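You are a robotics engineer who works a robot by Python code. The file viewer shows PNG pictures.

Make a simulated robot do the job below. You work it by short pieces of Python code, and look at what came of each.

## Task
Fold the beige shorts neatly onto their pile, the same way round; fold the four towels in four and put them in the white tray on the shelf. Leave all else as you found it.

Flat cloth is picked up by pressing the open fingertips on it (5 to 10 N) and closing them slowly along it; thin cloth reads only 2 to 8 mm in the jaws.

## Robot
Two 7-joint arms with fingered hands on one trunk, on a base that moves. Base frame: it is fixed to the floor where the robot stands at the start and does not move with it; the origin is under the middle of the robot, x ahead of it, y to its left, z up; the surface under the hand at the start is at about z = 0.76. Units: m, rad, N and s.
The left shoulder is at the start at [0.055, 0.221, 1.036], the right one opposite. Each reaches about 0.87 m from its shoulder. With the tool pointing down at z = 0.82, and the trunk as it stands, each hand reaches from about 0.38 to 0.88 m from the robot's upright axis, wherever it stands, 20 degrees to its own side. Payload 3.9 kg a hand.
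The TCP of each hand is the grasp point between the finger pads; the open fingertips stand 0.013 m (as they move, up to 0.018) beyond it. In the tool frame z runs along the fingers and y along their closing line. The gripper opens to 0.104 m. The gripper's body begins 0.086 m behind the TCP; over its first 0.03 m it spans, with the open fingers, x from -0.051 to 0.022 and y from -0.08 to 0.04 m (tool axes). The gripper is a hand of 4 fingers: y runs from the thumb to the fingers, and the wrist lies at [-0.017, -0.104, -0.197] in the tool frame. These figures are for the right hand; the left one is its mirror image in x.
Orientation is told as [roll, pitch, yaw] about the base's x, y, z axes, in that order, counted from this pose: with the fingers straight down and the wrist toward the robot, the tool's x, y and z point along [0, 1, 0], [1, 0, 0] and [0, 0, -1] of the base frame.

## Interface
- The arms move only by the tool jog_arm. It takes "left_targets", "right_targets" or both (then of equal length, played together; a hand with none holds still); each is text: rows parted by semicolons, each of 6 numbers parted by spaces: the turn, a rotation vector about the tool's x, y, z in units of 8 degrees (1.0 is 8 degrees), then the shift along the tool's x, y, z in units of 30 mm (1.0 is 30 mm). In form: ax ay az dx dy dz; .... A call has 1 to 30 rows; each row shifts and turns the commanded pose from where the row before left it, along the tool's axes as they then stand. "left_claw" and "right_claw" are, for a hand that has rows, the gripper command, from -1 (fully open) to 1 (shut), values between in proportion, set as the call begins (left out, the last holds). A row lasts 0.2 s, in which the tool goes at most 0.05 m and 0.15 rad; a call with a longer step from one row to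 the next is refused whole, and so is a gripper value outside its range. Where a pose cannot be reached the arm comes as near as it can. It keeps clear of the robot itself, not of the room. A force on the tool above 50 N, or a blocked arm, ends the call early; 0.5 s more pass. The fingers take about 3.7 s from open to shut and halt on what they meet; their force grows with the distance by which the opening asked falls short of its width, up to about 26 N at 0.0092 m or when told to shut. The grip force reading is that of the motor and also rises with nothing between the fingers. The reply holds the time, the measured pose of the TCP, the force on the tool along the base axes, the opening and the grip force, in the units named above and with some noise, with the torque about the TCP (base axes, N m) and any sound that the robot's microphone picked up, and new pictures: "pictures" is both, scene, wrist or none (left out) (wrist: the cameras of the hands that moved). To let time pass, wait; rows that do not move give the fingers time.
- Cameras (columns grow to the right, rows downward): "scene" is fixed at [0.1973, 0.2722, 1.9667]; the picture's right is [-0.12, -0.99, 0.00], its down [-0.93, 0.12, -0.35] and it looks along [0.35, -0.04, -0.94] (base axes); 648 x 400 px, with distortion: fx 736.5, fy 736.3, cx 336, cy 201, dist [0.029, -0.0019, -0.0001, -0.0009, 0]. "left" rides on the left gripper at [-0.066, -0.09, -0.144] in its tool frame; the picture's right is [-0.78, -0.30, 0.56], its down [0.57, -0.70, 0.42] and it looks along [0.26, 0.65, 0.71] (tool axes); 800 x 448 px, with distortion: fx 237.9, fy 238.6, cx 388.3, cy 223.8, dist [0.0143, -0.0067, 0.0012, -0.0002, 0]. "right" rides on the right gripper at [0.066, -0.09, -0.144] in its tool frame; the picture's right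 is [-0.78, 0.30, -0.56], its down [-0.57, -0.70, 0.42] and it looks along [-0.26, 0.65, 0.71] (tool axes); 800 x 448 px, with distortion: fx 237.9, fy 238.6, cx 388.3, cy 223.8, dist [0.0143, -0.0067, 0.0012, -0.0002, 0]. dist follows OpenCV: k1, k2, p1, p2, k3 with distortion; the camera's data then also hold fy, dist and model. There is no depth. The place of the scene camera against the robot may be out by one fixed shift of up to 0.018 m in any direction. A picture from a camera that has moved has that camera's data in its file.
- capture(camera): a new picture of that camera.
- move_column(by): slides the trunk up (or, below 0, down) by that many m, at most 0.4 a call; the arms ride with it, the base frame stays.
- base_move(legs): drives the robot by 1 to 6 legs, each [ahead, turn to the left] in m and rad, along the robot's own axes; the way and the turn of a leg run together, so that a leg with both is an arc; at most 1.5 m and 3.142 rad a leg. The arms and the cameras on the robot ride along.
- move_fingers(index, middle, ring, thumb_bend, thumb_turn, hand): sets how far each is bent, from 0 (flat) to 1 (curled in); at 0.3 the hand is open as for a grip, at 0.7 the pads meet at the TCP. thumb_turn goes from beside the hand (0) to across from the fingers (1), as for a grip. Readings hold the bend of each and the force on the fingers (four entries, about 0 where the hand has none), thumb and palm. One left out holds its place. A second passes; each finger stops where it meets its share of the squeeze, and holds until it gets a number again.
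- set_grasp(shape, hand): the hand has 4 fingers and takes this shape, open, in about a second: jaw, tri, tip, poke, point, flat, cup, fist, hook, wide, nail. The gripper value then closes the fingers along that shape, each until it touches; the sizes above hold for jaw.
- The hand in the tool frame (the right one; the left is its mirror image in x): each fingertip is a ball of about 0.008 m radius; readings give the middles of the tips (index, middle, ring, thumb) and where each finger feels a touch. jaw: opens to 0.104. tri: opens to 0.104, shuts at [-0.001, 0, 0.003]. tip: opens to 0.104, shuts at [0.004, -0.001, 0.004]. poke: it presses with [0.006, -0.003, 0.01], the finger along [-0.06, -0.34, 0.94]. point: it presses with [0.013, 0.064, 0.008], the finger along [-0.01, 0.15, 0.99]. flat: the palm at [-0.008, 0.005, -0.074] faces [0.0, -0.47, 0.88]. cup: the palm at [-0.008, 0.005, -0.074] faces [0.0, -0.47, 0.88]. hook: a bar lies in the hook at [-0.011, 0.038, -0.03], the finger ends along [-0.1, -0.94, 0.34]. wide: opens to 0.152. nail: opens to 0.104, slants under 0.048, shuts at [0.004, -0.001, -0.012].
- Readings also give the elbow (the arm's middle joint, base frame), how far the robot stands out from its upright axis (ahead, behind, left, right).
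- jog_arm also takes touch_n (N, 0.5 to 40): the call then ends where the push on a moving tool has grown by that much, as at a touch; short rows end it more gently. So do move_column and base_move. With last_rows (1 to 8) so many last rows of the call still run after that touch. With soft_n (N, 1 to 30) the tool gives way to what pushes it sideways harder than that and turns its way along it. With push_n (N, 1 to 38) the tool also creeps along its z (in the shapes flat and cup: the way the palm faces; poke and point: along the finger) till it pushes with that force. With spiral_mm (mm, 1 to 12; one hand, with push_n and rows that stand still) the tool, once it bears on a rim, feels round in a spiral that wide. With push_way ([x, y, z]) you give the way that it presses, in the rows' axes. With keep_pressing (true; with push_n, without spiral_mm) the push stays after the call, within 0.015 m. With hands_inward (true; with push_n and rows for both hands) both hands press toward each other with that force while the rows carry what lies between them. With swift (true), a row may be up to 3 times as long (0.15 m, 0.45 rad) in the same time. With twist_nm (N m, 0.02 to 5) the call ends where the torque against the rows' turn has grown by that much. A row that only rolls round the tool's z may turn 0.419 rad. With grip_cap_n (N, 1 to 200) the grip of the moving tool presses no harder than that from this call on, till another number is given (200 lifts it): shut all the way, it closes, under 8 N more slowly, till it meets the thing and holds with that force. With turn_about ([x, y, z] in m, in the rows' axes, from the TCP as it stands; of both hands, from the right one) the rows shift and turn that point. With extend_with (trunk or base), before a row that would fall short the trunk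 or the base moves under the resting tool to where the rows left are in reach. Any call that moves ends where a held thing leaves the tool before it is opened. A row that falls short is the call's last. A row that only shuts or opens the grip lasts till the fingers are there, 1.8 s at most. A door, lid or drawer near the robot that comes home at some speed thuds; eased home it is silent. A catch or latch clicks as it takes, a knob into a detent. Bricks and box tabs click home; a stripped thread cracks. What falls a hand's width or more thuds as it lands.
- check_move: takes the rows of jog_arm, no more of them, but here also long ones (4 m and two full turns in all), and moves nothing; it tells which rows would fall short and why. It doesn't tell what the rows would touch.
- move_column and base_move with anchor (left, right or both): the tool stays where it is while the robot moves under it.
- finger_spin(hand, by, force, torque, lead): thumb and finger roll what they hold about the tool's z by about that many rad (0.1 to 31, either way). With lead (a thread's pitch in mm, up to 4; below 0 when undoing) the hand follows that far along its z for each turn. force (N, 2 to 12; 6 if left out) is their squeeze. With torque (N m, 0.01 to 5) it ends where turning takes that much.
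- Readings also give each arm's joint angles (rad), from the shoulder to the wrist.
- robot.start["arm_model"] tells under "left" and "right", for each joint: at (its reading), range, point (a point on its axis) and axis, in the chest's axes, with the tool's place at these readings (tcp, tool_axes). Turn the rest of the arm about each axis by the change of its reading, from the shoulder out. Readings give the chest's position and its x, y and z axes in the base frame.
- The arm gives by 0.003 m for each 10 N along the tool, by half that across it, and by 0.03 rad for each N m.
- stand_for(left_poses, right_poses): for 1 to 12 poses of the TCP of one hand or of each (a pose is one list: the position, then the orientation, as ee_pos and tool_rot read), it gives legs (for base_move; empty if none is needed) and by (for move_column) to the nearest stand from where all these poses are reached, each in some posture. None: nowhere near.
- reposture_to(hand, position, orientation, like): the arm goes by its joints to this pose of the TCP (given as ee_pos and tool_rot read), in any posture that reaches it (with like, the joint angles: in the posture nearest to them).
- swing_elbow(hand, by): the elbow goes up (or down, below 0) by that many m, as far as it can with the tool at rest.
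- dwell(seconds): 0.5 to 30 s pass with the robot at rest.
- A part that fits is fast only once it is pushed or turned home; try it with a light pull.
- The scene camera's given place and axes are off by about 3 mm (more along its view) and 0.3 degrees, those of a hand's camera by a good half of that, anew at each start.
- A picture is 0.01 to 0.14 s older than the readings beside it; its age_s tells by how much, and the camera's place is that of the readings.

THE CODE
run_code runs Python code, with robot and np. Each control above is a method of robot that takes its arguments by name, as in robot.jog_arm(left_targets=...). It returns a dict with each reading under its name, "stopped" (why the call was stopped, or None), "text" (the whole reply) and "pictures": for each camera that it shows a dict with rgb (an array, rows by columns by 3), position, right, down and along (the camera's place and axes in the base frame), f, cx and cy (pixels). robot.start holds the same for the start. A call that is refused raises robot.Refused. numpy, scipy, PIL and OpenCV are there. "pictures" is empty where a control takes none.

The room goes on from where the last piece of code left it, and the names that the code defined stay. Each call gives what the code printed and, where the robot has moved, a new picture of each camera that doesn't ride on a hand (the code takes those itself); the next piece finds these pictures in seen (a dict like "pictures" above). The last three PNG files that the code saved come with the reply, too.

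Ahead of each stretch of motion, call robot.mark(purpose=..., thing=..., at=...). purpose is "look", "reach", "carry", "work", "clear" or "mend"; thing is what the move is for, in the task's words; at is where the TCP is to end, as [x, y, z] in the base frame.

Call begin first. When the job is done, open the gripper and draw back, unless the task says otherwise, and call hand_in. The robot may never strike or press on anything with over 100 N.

Request:
begin()

```text
The code runs in /workdir/runs/start0.
time: 0.0
left_ee_pos: [0.4733, 0.2816, 0.9338]
left_tool_rot: [0.0, -0.005, 0.0]
left_wrist_force: [0.0, 0.0, 0.0]
left_wrist_torque: [0.0, 0.0, 0.0]
left_gripper_width: 0.1038
left_gripper_force: 0.1
left_shape: jaw
left_bend: [0.3, 0.3, 0.3, 0.3, 0.98]
left_finger forces: [0.1, 0.0, 0.1, 0.0, 0.1, 0.0]
left_fingertips: [[-0.0117, 0.0596, 0.0029], [0.0106, 0.0596, 0.0042], [0.0347, 0.0607, 0.0002], [0.0004, -0.0603, 0.0006]]
left_joint angles: [-0.81, 1.836, 0.984, 2.421, 1.353, -1.073, 0.998]
left_elbow: [0.077, 0.4991, 1.12]
right_ee_pos: [0.5618, -0.1403, 0.9547]
right_tool_rot: [0.003, 0.009, 0.0]
right_wrist_force: [0.0, 0.0, 0.0]
right_wrist_torque: [0.0, 0.0, 0.0]
right_gripper_width: 0.1038
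right_gripper_force: 0.0
right_shape: jaw
right_bend: [0.3, 0.3, 0.3, 0.3, 0.98]
right_finger forces: [0.0, 0.1, 0.0, 0.0, 0.0, 0.1]
right_fingertips: [[0.0119, 0.0589, 0.0023], [-0.0108, 0.0591, 0.0036], [-0.0348, 0.0595, -0.0002], [-0.0003, -0.0591, 0.0011]]
right_joint angles: [0.984, 1.018, -0.613, 2.171, 0.977, -1.709, 1.1]
right_elbow: [0.2909, -0.4211, 0.9888]
trunk travel left (down, up): [-0.483, 0.457]
robot x, y, heading: [-0.0019, 0.0034, 0.0]
stands out: [0.64, 0.24, 0.58, 0.5]
chest position: [0.0, 0.0002, 1.03]
chest axes: [[1.0, 0.0, -0.0001], [0.0, 1.0, -0.0001], [0.0001, 0.0001, 1.0]]
at 0 s; pictures: scene
```

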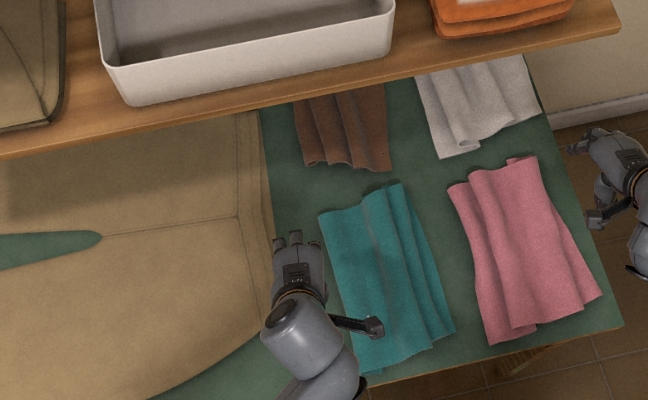

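```python
from PIL import Image
import cv2, json
print(robot.start.keys())
print({k:v for k,v in robot.start.items() if k not in('pictures','text')})
for c in ['scene','left','right']:
    r=robot.capture(camera=c)
    p=r['pictures'][c]
    print(c,{k:v for k,v in p.items() if k!='rgb'})
    im=Image.fromarray(p['rgb']); im=im.resize((im.width*2,im.height*2),Image.LANCZOS); im.save(f'{c}0.png')
```

```text
dict_keys(['stopped', 'text', 'time', 'left_ee_pos', 'left_tool_rot', 'left_wrist_force', 'left_wrist_torque', 'left_gripper_width', 'left_gripper_force', 'left_shape', 'left_bend', 'left_finger forces', 'left_fingertips', 'left_joint angles', 'left_elbow', 'right_ee_pos', 'right_tool_rot', 'right_wrist_force', 'right_wrist_torque', 'right_gripper_width', 'right_gripper_force', 'right_shape', 'right_bend', 'right_finger forces', 'right_fingertips', 'right_joint angles', 'right_elbow', 'trunk travel left (down, up)', 'robot x, y, heading', 'stands out', 'chest position', 'chest axes', 'pictures', 'arm_model'])
{'stopped': None, 'time': 0.0, 'left_ee_pos': [0.4733, 0.2816, 0.9338], 'left_tool_rot': [0.0, -0.005, 0.0], 'left_wrist_force': [0.0, 0.0, 0.0], 'left_wrist_torque': [0.0, 0.0, 0.0], 'left_gripper_width': 0.1038, 'left_gripper_force': 0.1, 'left_shape': 'jaw', 'left_bend': [0.3, 0.3, 0.3, 0.3, 0.98], 'left_finger forces': [0.1, 0.0, 0.1, 0.0, 0.1, 0.0], 'left_fingertips': [[-0.0117, 0.0596, 0.0029], [0.0106, 0.0596, 0.0042], [0.0347, 0.0607, 0.0002], [0.0004, -0.0603, 0.0006]], 'left_joint angles': [-0.81, 1.836, 0.984, 2.421, 1.353, -1.073, 0.998], 'left_elbow': [0.077, 0.4991, 1.12], 'right_ee_pos': [0.5618, -0.1403, 0.9547], 'right_tool_rot': [0.003, 0.009, 0.0], 'right_wrist_force': [0.0, 0.0, 0.0], 'right_wrist_torque': [0.0, 0.0, 0.0], 'right_gripper_width':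 0.1038, 'right_gripper_force': 0.0, 'right_shape': 'jaw', 'right_bend': [0.3, 0.3, 0.3, 0.3, 0.98], 'right_finger forces': [0.0, 0.1, 0.0, 0.0, 0.0, 0.1], 'right_fingertips': [[0.0119, 0.0589, 0.0023], [-0.0108, 0.0591, 0.0036], [-0.0348, 0.0595, -0.0002], [-0.0003, -0.0591, 0.0011]], 'right_joint angles': [0.984, 1.018, -0.613, 2.171, 0.977, -1.709, 1.1], 'right_elbow': [0.2909, -0.4211, 0.9888], 'trunk travel left (down, up)': [-0.483, 0.457], 'robot x, y, heading': [-0.0019, 0.0034, 0.0], 'stands out': [0.64, 0.24, 0.58, 0.5], 'chest position': [0.0, 0.0002, 1.03], 'chest axes': [[1.0, 0.0, -0.0001], [0.0, 1.0, -0.0001], [0.0001, 0.0001, 1.0]], 'arm_model': {'left': {'at': [-0.80931, 1.83661, 0.98384, 2.42147, 1.35211, -1.07408, 0.99833], 'range': [[-1.15192, 2.96706], [-0.40143, 2.56563], [-2.56563, 2.56563], [0.03491, 2.51327], [-2.86234, 2.86234], [-2.00713, 2.00713], [-3.00197, 3.00197]], 'point': [[0.0699, 0.1535, 0.0001], [0.055, 0.2211, 0.0062], [0.0528, 0.3045, 0.0298], [0.0771, 0.4985, 0.0903], [0.1715, 0.4363, 0.0897], [0.3675, 0.2984, 0.1001], [0.4008, 0.2984, 0.0563]], 'axis': [[0.0, -0.9553, -0.2956], [0.6901, 0.2139, -0.6913], [0.0248, -0.9617, -0.2729], [0.174, 0.2729, -0.9462], [-0.6679, 0.7388, 0.0903], [-0.6686, -0.5423, -0.5088], [-0.6057, 0.0003, 0.7957]], 'slides': [False, False, False, False, False, False, False], 'tcp': [0.4729, 0.2816, -0.0959], 'tool_axes': [[-0.0003, 1.0, -0.0006], [1.0, 0.0003, 0.0049], [0.0049, -0.0006, -1.0]]}, 'right': {'at': [0.98384, 1.01753, -0.61313, 2.17119, 0.97756, -1.70885, 1.09973], 'range': [[-1.15192, 2.96706], [-0.40143, 2.56563], [-2.56563, 2.56563], [0.03491, 2.51327], [-2.86234, 2.86234], [-2.00713, 2.00713], [-3.00197, 3.00197]], 'point': [[0.0699, -0.1536, 0.0001], [0.087, -0.2204, 0.0088], [0.1414, -0.2856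, -0.0089], [0.2912, -0.4212, -0.0406], [0.35, -0.3343, 0.0014], [0.4589, -0.1581, 0.1223], [0.4916, -0.1579, 0.0781]], 'axis': [[0.0, -0.9554, 0.2955], [-0.5536, -0.246, -0.7956], [0.6274, -0.7515, -0.2042], [-0.1292, -0.3591, 0.9243], [0.2792, 0.8812, 0.3814], [0.7167, -0.4556, 0.528], [0.5946, 0.0034, -0.804]], 'slides': [False, False, False, False, False, False, False], 'tcp': [0.5615, -0.1404, -0.0751], 'tool_axes': [[-0.0004, 1.0, 0.004], [1.0, 0.0005, -0.009], [-0.009, 0.004, -1.0]]}}}
scene {'position': array([0.1973, 0.2722, 1.9667]), 'right': array([-0.1249, -0.9922,  0.    ]), 'down': array([-0.9288,  0.117 , -0.3516]), 'along': array([ 0.3488, -0.0439, -0.9362]), 'f': 736.5, 'cx': 336.0, 'cy': 201.0, 'fy': 736.3, 'dist': array([ 0.029 , -0.0019, -0.0001, -0.0009,  0.    ]), 'model': 'radial', 'age_s': 0.044}
left {'position': array([0.382 , 0.2161, 1.0769]), 'right': array([-0.2936, -0.7759, -0.5584]), 'down': array([-0.6984,  0.5729, -0.4288]), 'along': array([ 0.6526,  0.2641, -0.7101]), 'f': 237.9, 'cx': 388.3, 'cy': 223.8, 'fy': 238.6, 'dist': array([ 0.0143, -0.0067,  0.0012, -0.0002,  0.    ]), 'model': 'radial', 'age_s': 0.037}
right {'position': array([ 0.4736, -0.0749,  1.0988]), 'right': array([ 0.3003, -0.7782,  0.5515]), 'down': array([-0.7053, -0.5704, -0.4209]), 'along': array([ 0.6421, -0.2626, -0.7202]), 'f': 237.9, 'cx': 388.3, 'cy': 223.8, 'fy': 238.6, 'dist': array([ 0.0143, -0.0067,  0.0012, -0.0002,  0.    ]), 'model': 'radial', 'age_s': 0.035}
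at 0 s; pictures: scene0.png, left0.png, right0.png
```

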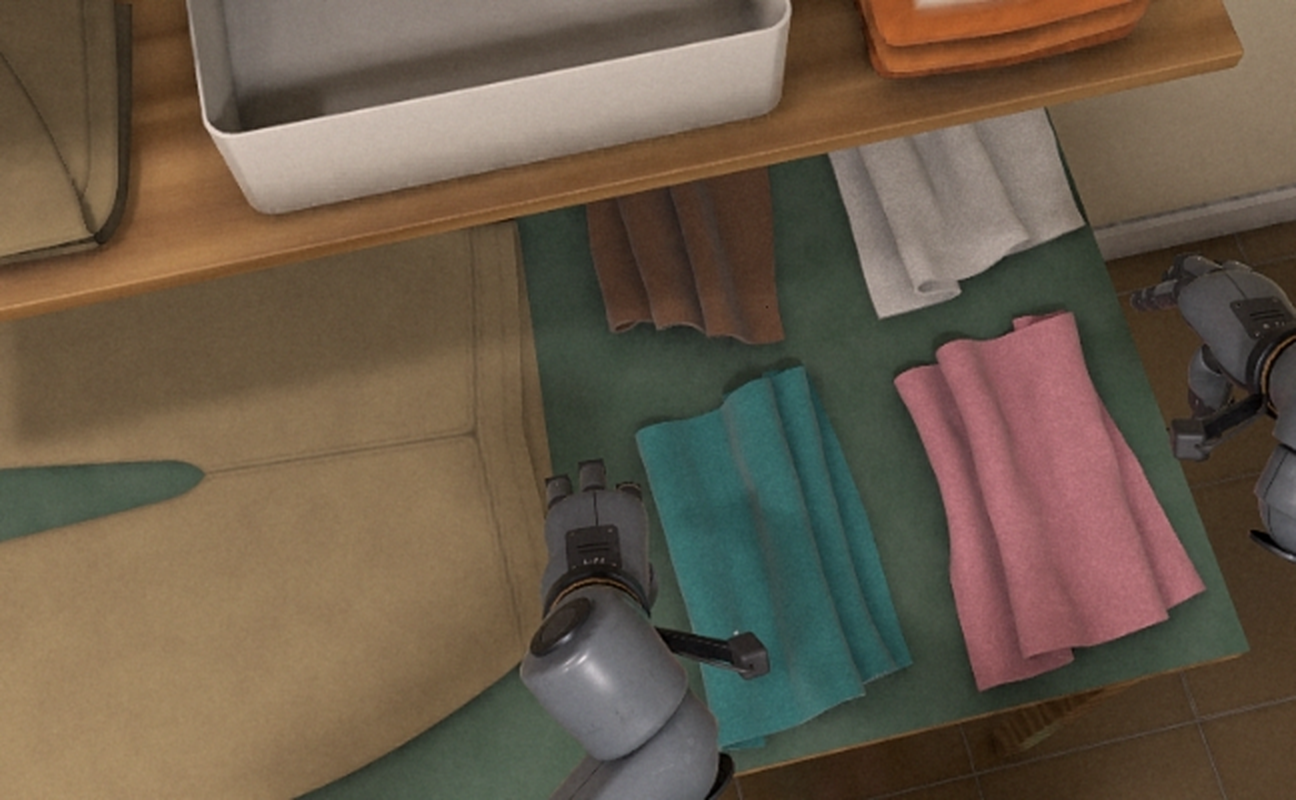

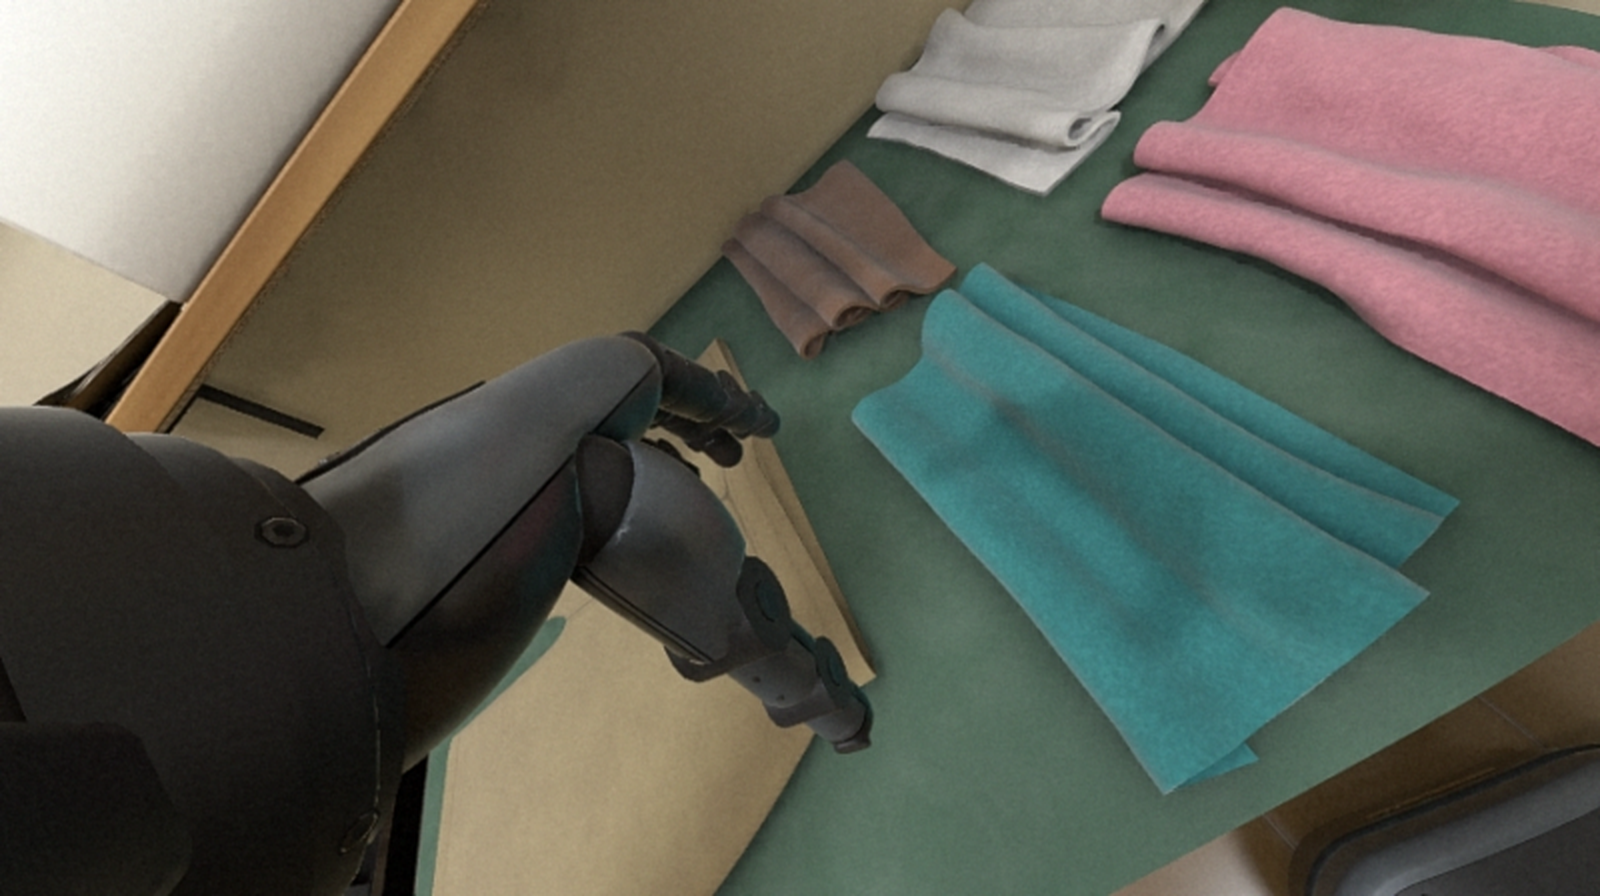

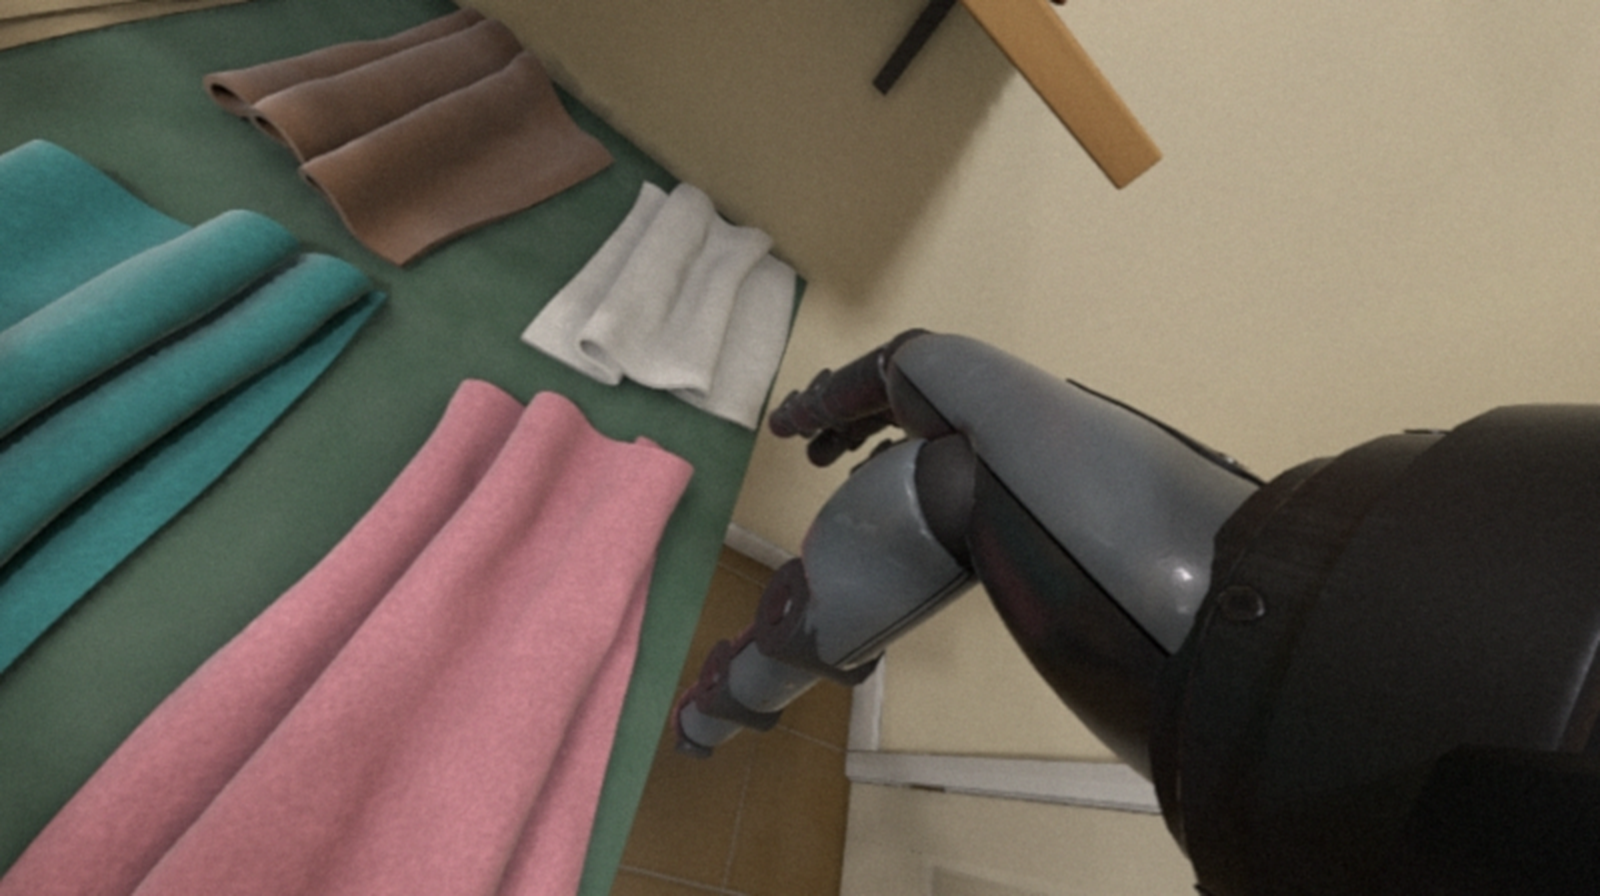

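```python
from scipy.spatial.transform import Rotation as Rot
P0={c:robot.capture(camera=c)['pictures'][c] for c in ['scene','left','right']}
def K(p): return np.array([[p['f'],0,p['cx']],[0,p['fy'],p['cy']],[0,0,1.]])
def Rc(p): return np.array([p['right'],p['down'],p['along']])
def ray(p,uv):
    n=cv2.undistortPoints(np.array(uv,float).reshape(-1,1,2),K(p),np.array(p['dist'])).reshape(-1,2)
    d=np.c_[n,np.ones(len(n))]@Rc(p)
    return d/np.linalg.norm(d,axis=1,keepdims=True)
def hit(p,uv,z=0.76):
    d=ray(p,uv); o=np.array(p['position'])
    t=(z-o[2])/d[:,2]
    r=o+d*t[:,None]
    return r[0] if np.ndim(uv)==1 else r
def proj(p,X):
    X=np.array(X,float).reshape(-1,3)
    c=(X-p['position'])@Rc(p).T
    x=c[:,0]/c[:,2]; y=c[:,1]/c[:,2]
    k1,k2,p1,p2,k3=p['dist']; r2=x*x+y*y; f=1+k1*r2+k2*r2*r2
    xd=x*f+2*p1*x*y+p2*(r2+2*x*x); yd=y*f+p1*(r2+2*y*y)+2*p2*x*y
    uv=np.c_[xd*p['f']+p['cx'],yd*p['fy']+p['cy']]
    uv[(c[:,2]<0.01)|(r2>6)]=-1e4
    return uv
def tri(obs):
    A=np.zeros((3,3));b=np.zeros(3);L=[]
    for p,uv in obs:
        d=ray(p,uv)[0];M=np.eye(3)-np.outer(d,d);A+=M;b+=M@p['position'];L.append((M,p['position']))
    X=np.linalg.solve(A,b)
    return X,[float(np.linalg.norm(M@(X-o))) for M,o in L]
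def ortho(p,x0,x1,y0,y1,z=0.76,s=1000,grid=True):
    # picture: up = +x, left = +y
    xs=np.arange(x1,x0,-1/s); ys=np.arange(y1,y0,-1/s)
    X,Y=np.meshgrid(xs,ys,indexing='ij')
    uv=proj(p,np.c_[X.ravel(),Y.ravel(),np.full(X.size,z)]).reshape(*X.shape,2).astype(np.float32)
    im=cv2.remap(np.ascontiguousarray(p['rgb']),uv[...,0],uv[...,1],cv2.INTER_CUBIC)
    if grid:
        for x in np.arange(np.ceil(x0*10)/10,x1,0.1):
            r=int(round((x1-x)*s)); ov=im.copy(); cv2.line(ov,(0,r),(im.shape[1],r),(255,255,0),1); im=cv2.addWeighted(ov,.35,im,.65,0); cv2.putText(im,f'{x:.1f}',(2,r-2),0,0.45,(255,255,0),1)
        for y in np.arange(np.ceil(y0*10)/10,y1,0.1):
            c=int(round((y1-y)*s)); ov=im.copy(); cv2.line(ov,(c,0),(c,im.shape[0]),(255,255,0),1); im=cv2.addWeighted(ov,.35,im,.65,0); cv2.putText(im,f'{y:.1f}',(c+2,12),0,0.45,(255,255,0),1)
    return im
def save(im,n): Image.fromarray(im).save(n)
np.set_printoptions(precision=4,suppress=True)
S,Lc,Rr=P0['scene'],P0['left'],P0['right']
h=lambda *a: np.array(a)/2
print('white corner',tri([(S,h(880,318)),(Lc,h(1045,194)),(Rr,h(524,338))]))
print('brown corner',tri([(S,h(783,341)),(Lc,h(956,268)),(Rr,h(402,265))]))
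print('teal corner',tri([(S,h(911,664)),(Lc,h(1459,502))]))
print('shelf corner top',tri([(S,h(1243,52)),(Rr,h(1162,157))]))
print('shelf corner bot',tri([(S,h(1238,67)),(Rr,h(1121,189))]))
print('table front', hit(S,[h(1249,651),h(740,775),h(1047,107)]))
print('table back', hit(Rr,[h(806,280),h(560,85)]),hit(Lc,[h(648,331),h(870,110)]))
save(ortho(S,0.2,1.1,-0.3,1.0),'a.png')
save(ortho(Lc,0.2,1.1,-0.3,1.0),'b.png')
save(ortho(Rr,0.2,1.1,-0.3,1.0),'c.png')
```

```text
white corner (array([0.7051, 0.0276, 0.7701]), [0.007386161270919135, 0.008615182308408739, 0.0019900933695796083])
brown corner (array([0.6942, 0.1142, 0.774 ]), [0.007619284201356587, 0.008699536579695822, 0.0043168851649380766])
teal corner (array([0.4086, 0.0417, 0.7258]), [0.008190677600514975, 0.00819067760051494])
shelf corner top (array([ 0.7293, -0.1862,  1.0961]), [0.00515423383819147, 0.005154233838191519])
shelf corner bot (array([ 0.7274, -0.1868,  1.0806]), [0.006168353768401439, 0.006168353768401233])
table front [[ 0.3715 -0.2264  0.76  ]
 [ 0.3247  0.2015  0.76  ]
 [ 0.8977 -0.1728  0.76  ]]
table back [[ 1.0452 -0.1444  0.76  ]
 [ 1.0145  0.1962  0.76  ]] [[1.0109 0.4486 0.76  ]
 [1.0489 0.0372 0.76  ]]
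at 0 s; pictures: a.png, b.png, c.png
```

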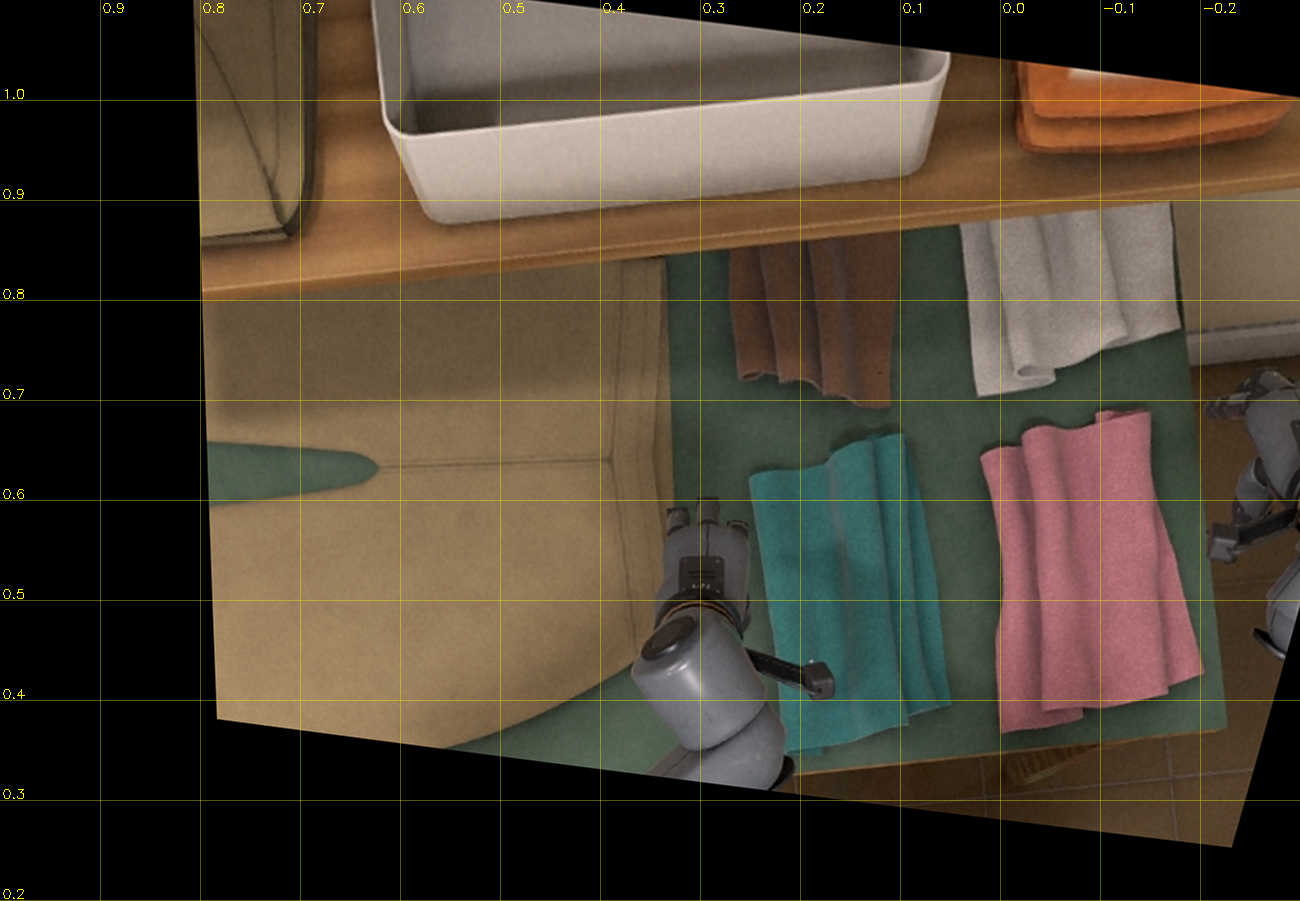

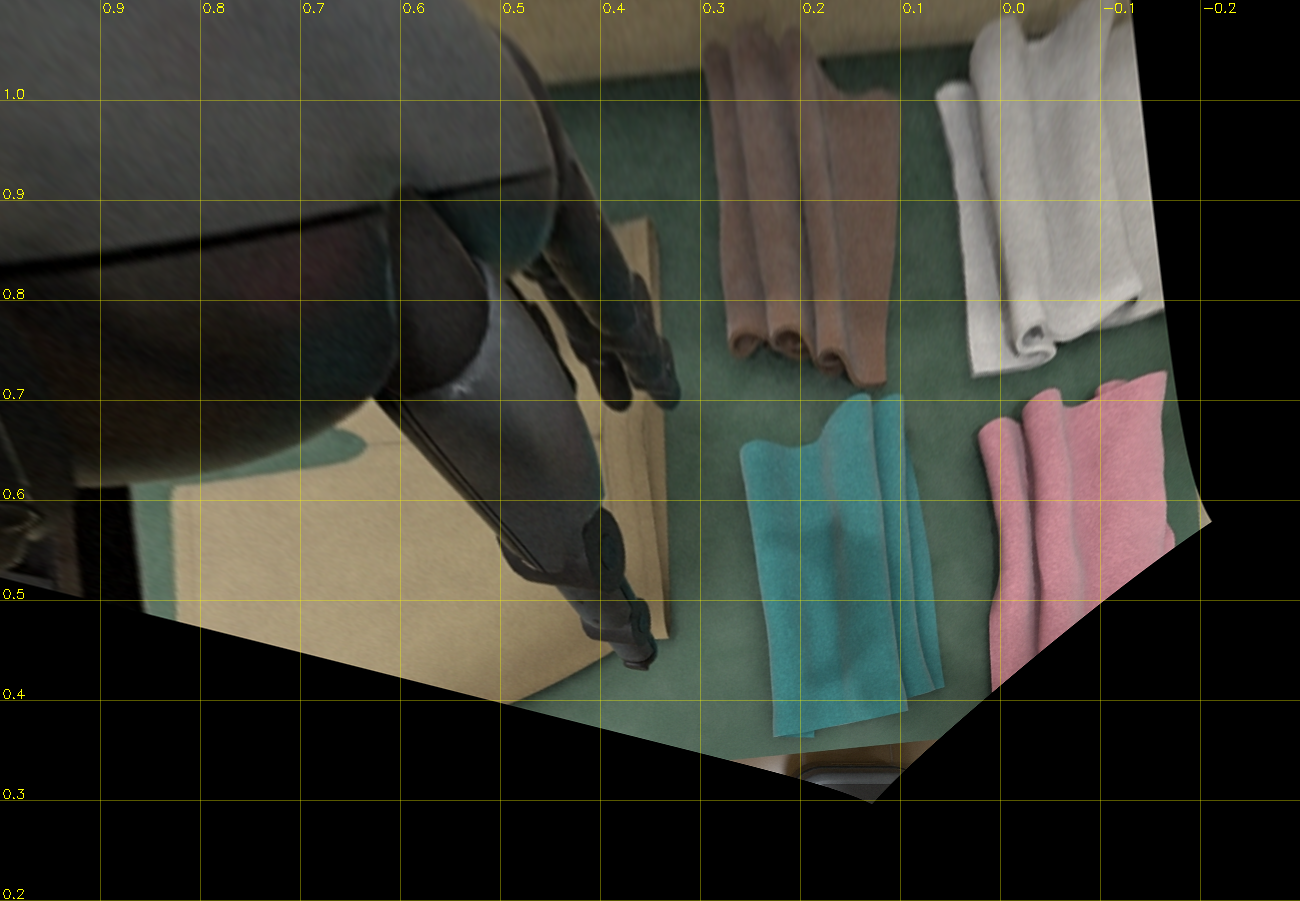

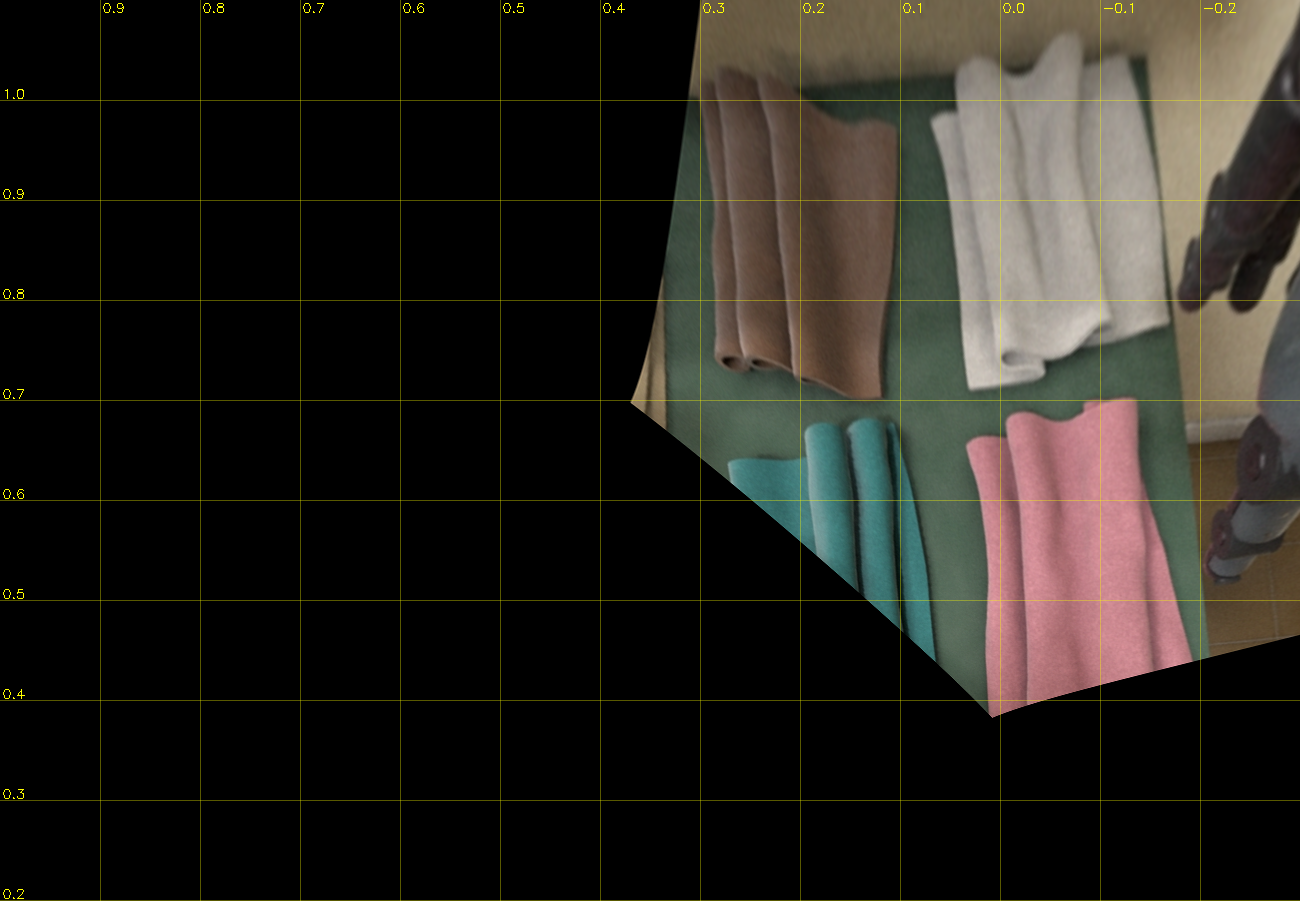

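```python
def avg(c,n=6):
    ps=[robot.capture(camera=c)['pictures'][c] for _ in range(n)]
    p=dict(ps[-1]); p['rgb']=np.mean([q['rgb'].astype(float) for q in ps],0).round().astype(np.uint8); return p
S=avg('scene',8)
def crop(p,u0,v0,u1,v1,k=4,g=1.0):
    im=p['rgb'][v0:v1,u0:u1].astype(float)/255
    im=(np.clip(im,0,1)**(1/g)*255).astype(np.uint8)
    return cv2.resize(im,None,fx=k,fy=k,interpolation=cv2.INTER_CUBIC)
save(crop(S,0,0,160,170,6,1.5),'a.png')
save(ortho(S,0.55,0.95,-0.25,0.75,z=1.096,s=1400),'b.png')
save(crop(avg('left'),0,0,400,448,3,1.8),'c.png')
print(robot.capture(camera='scene')['time'])
```

```text
Traceback (most recent call last):
  File "code3", line 13, in <module>
    print(robot.capture(camera='scene')['time'])
          ~~~~~~~~~~~~~~~~~~~~~~~~~~~~~^^^^^^^^
KeyError: 'time'
at 0 s; pictures: a.png, b.png, c.png
```

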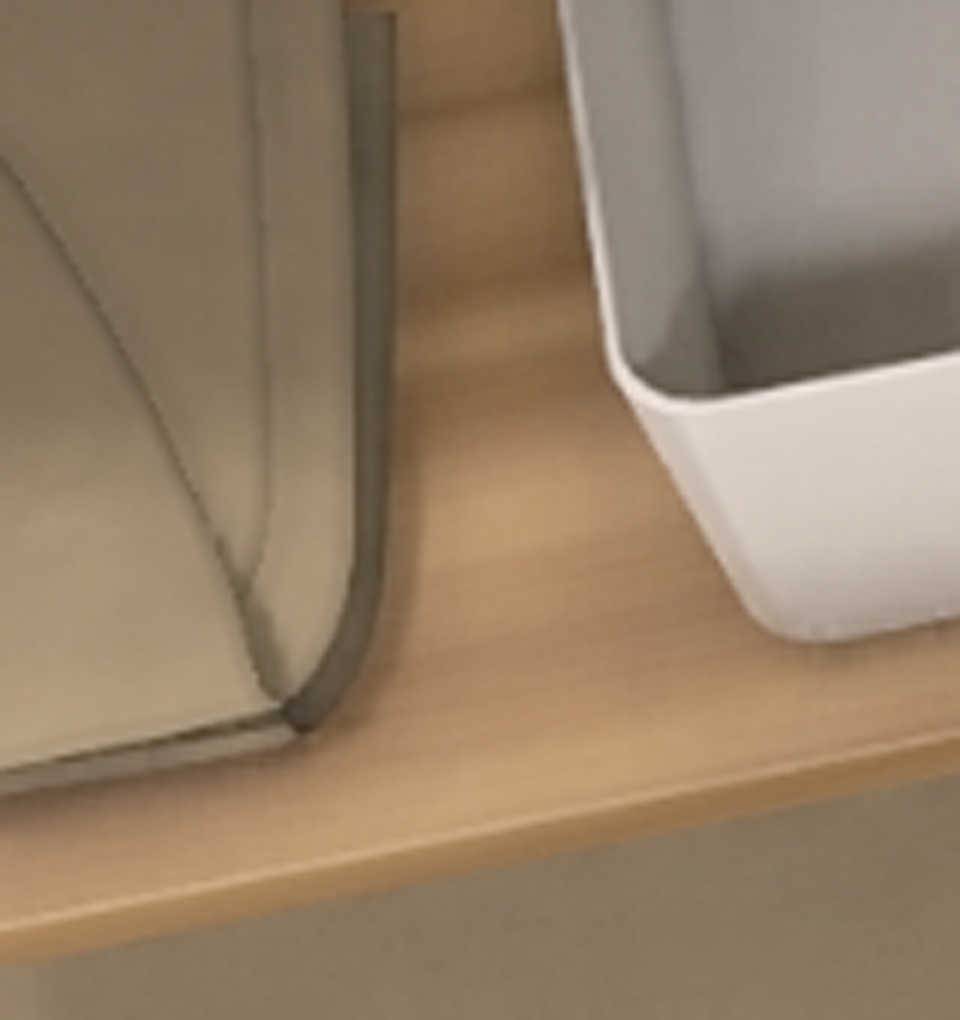

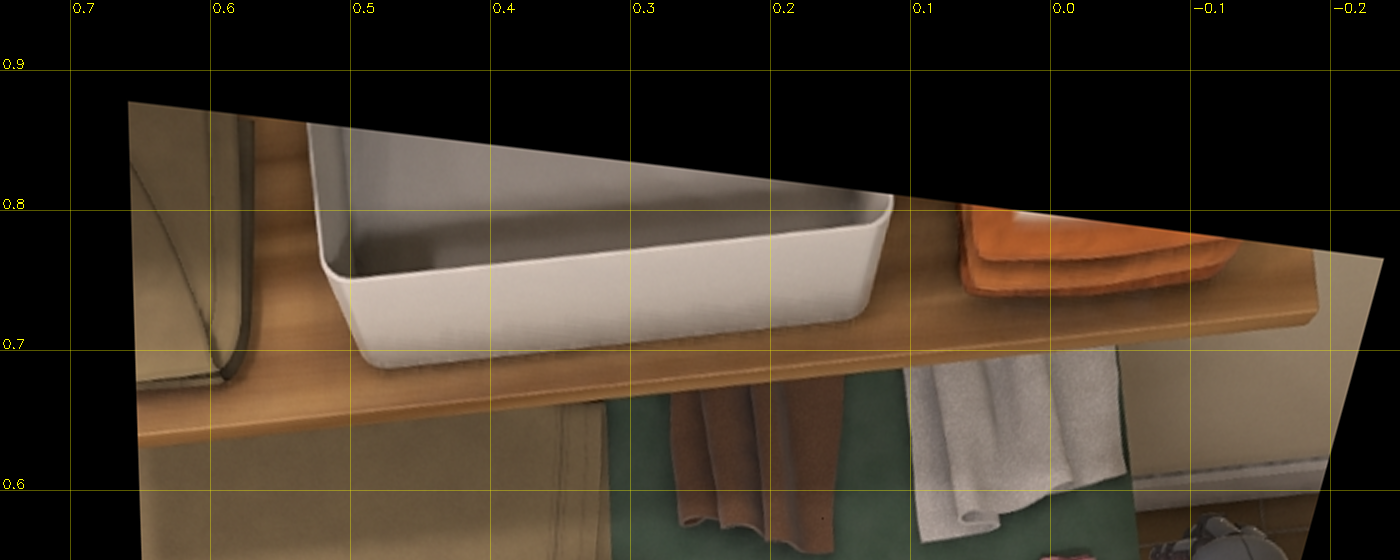

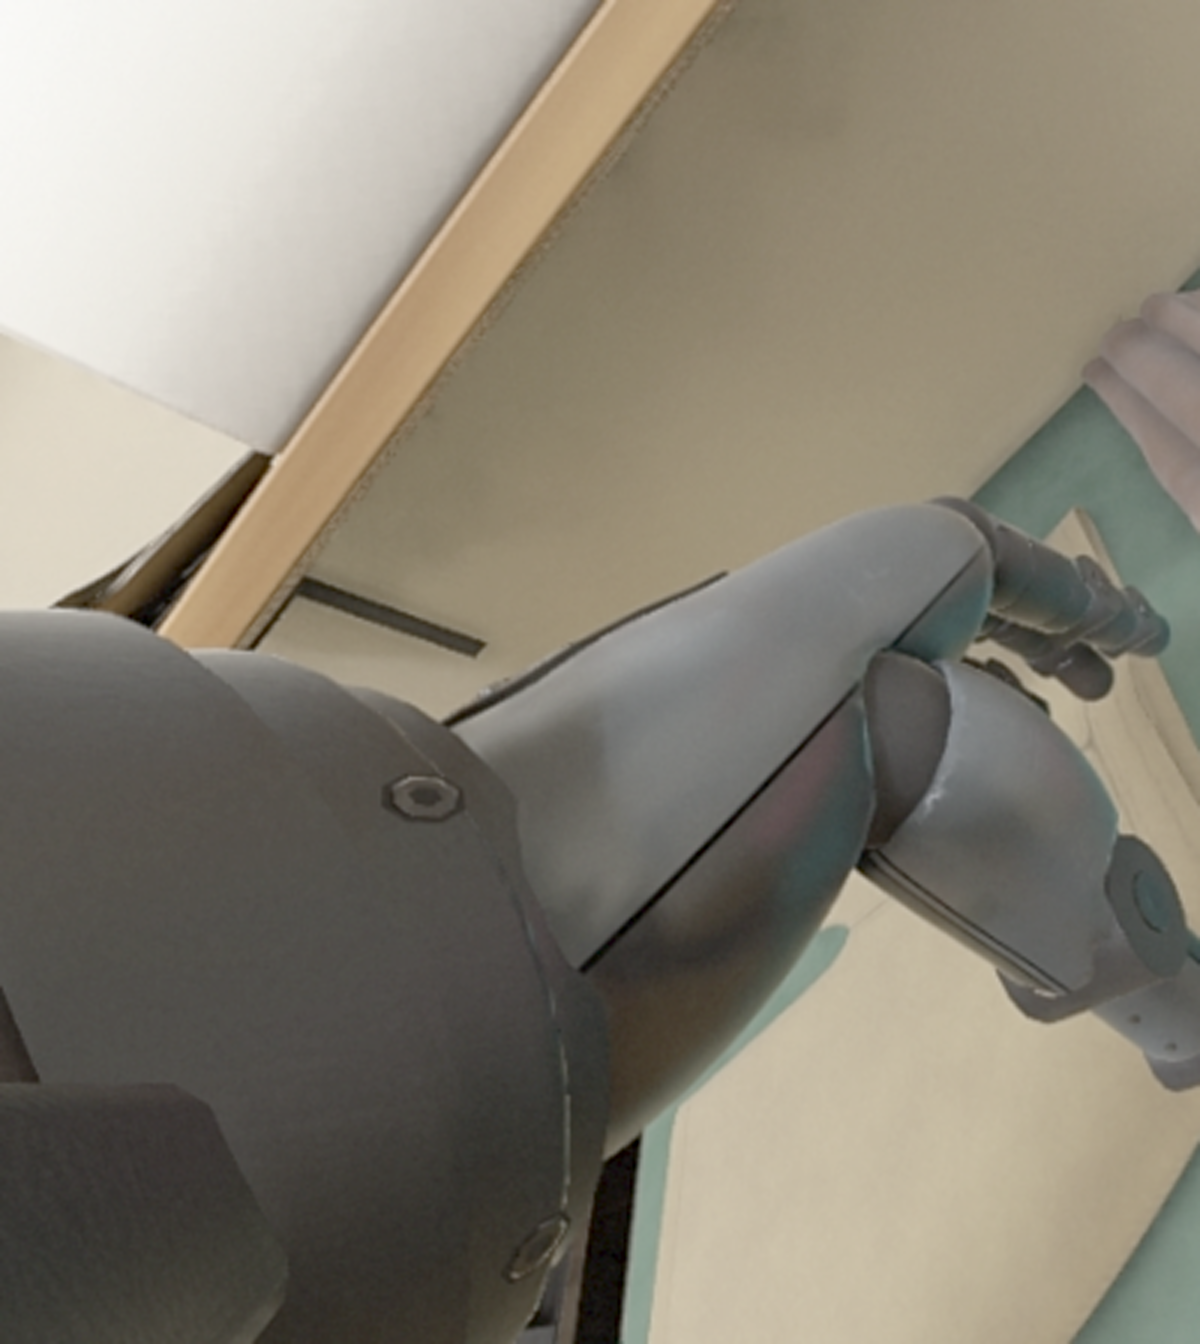

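```python
Lc=avg('left',8); Rr=avg('right',8)
save(crop(Lc,140,320,300,448,7,2.5),'a.png')
save(crop(Lc,520,290,800,448,5,1.8),'b.png')
print('right floor',hit(Rr,[h(848,778),h(1150,812),h(725,545),h(800,585)],0))
print('base', [hit(Lc,[h(1290,880),h(1330,820),h(1450,775),h(1600,745)],z) for z in (0.1,0.2,0.3)])
print('left end', hit(Lc,[h(428,760),h(415,890)],0.76))
print('leg',hit(S,[h(1005,750)],0))
```

```text
right floor [[ 0.7134 -0.9881  0.    ]
 [ 1.0923 -2.4181  0.    ]
 [ 1.0649 -0.4488  0.    ]
 [ 1.0867 -0.7021  0.    ]]
base [array([[ 0.214 ,  0.1848,  0.1   ],
       [ 0.2496,  0.1056,  0.1   ],
       [ 0.2492, -0.0264,  0.1   ],
       [ 0.2234, -0.158 ,  0.1   ]]), array([[ 0.2312,  0.188 ,  0.2   ],
       [ 0.2632,  0.1169,  0.2   ],
       [ 0.2628, -0.0016,  0.2   ],
       [ 0.2396, -0.1197,  0.2   ]]), array([[ 0.2484,  0.1912,  0.3   ],
       [ 0.2767,  0.1282,  0.3   ],
       [ 0.2764,  0.0232,  0.3   ],
       [ 0.2559, -0.0814,  0.3   ]])]
left end [[0.6069 0.8679 0.76  ]
 [0.4902 0.8534 0.76  ]]
leg [[ 0.3936 -0.1912  0.    ]]
at 0 s; pictures: a.png, b.png
```

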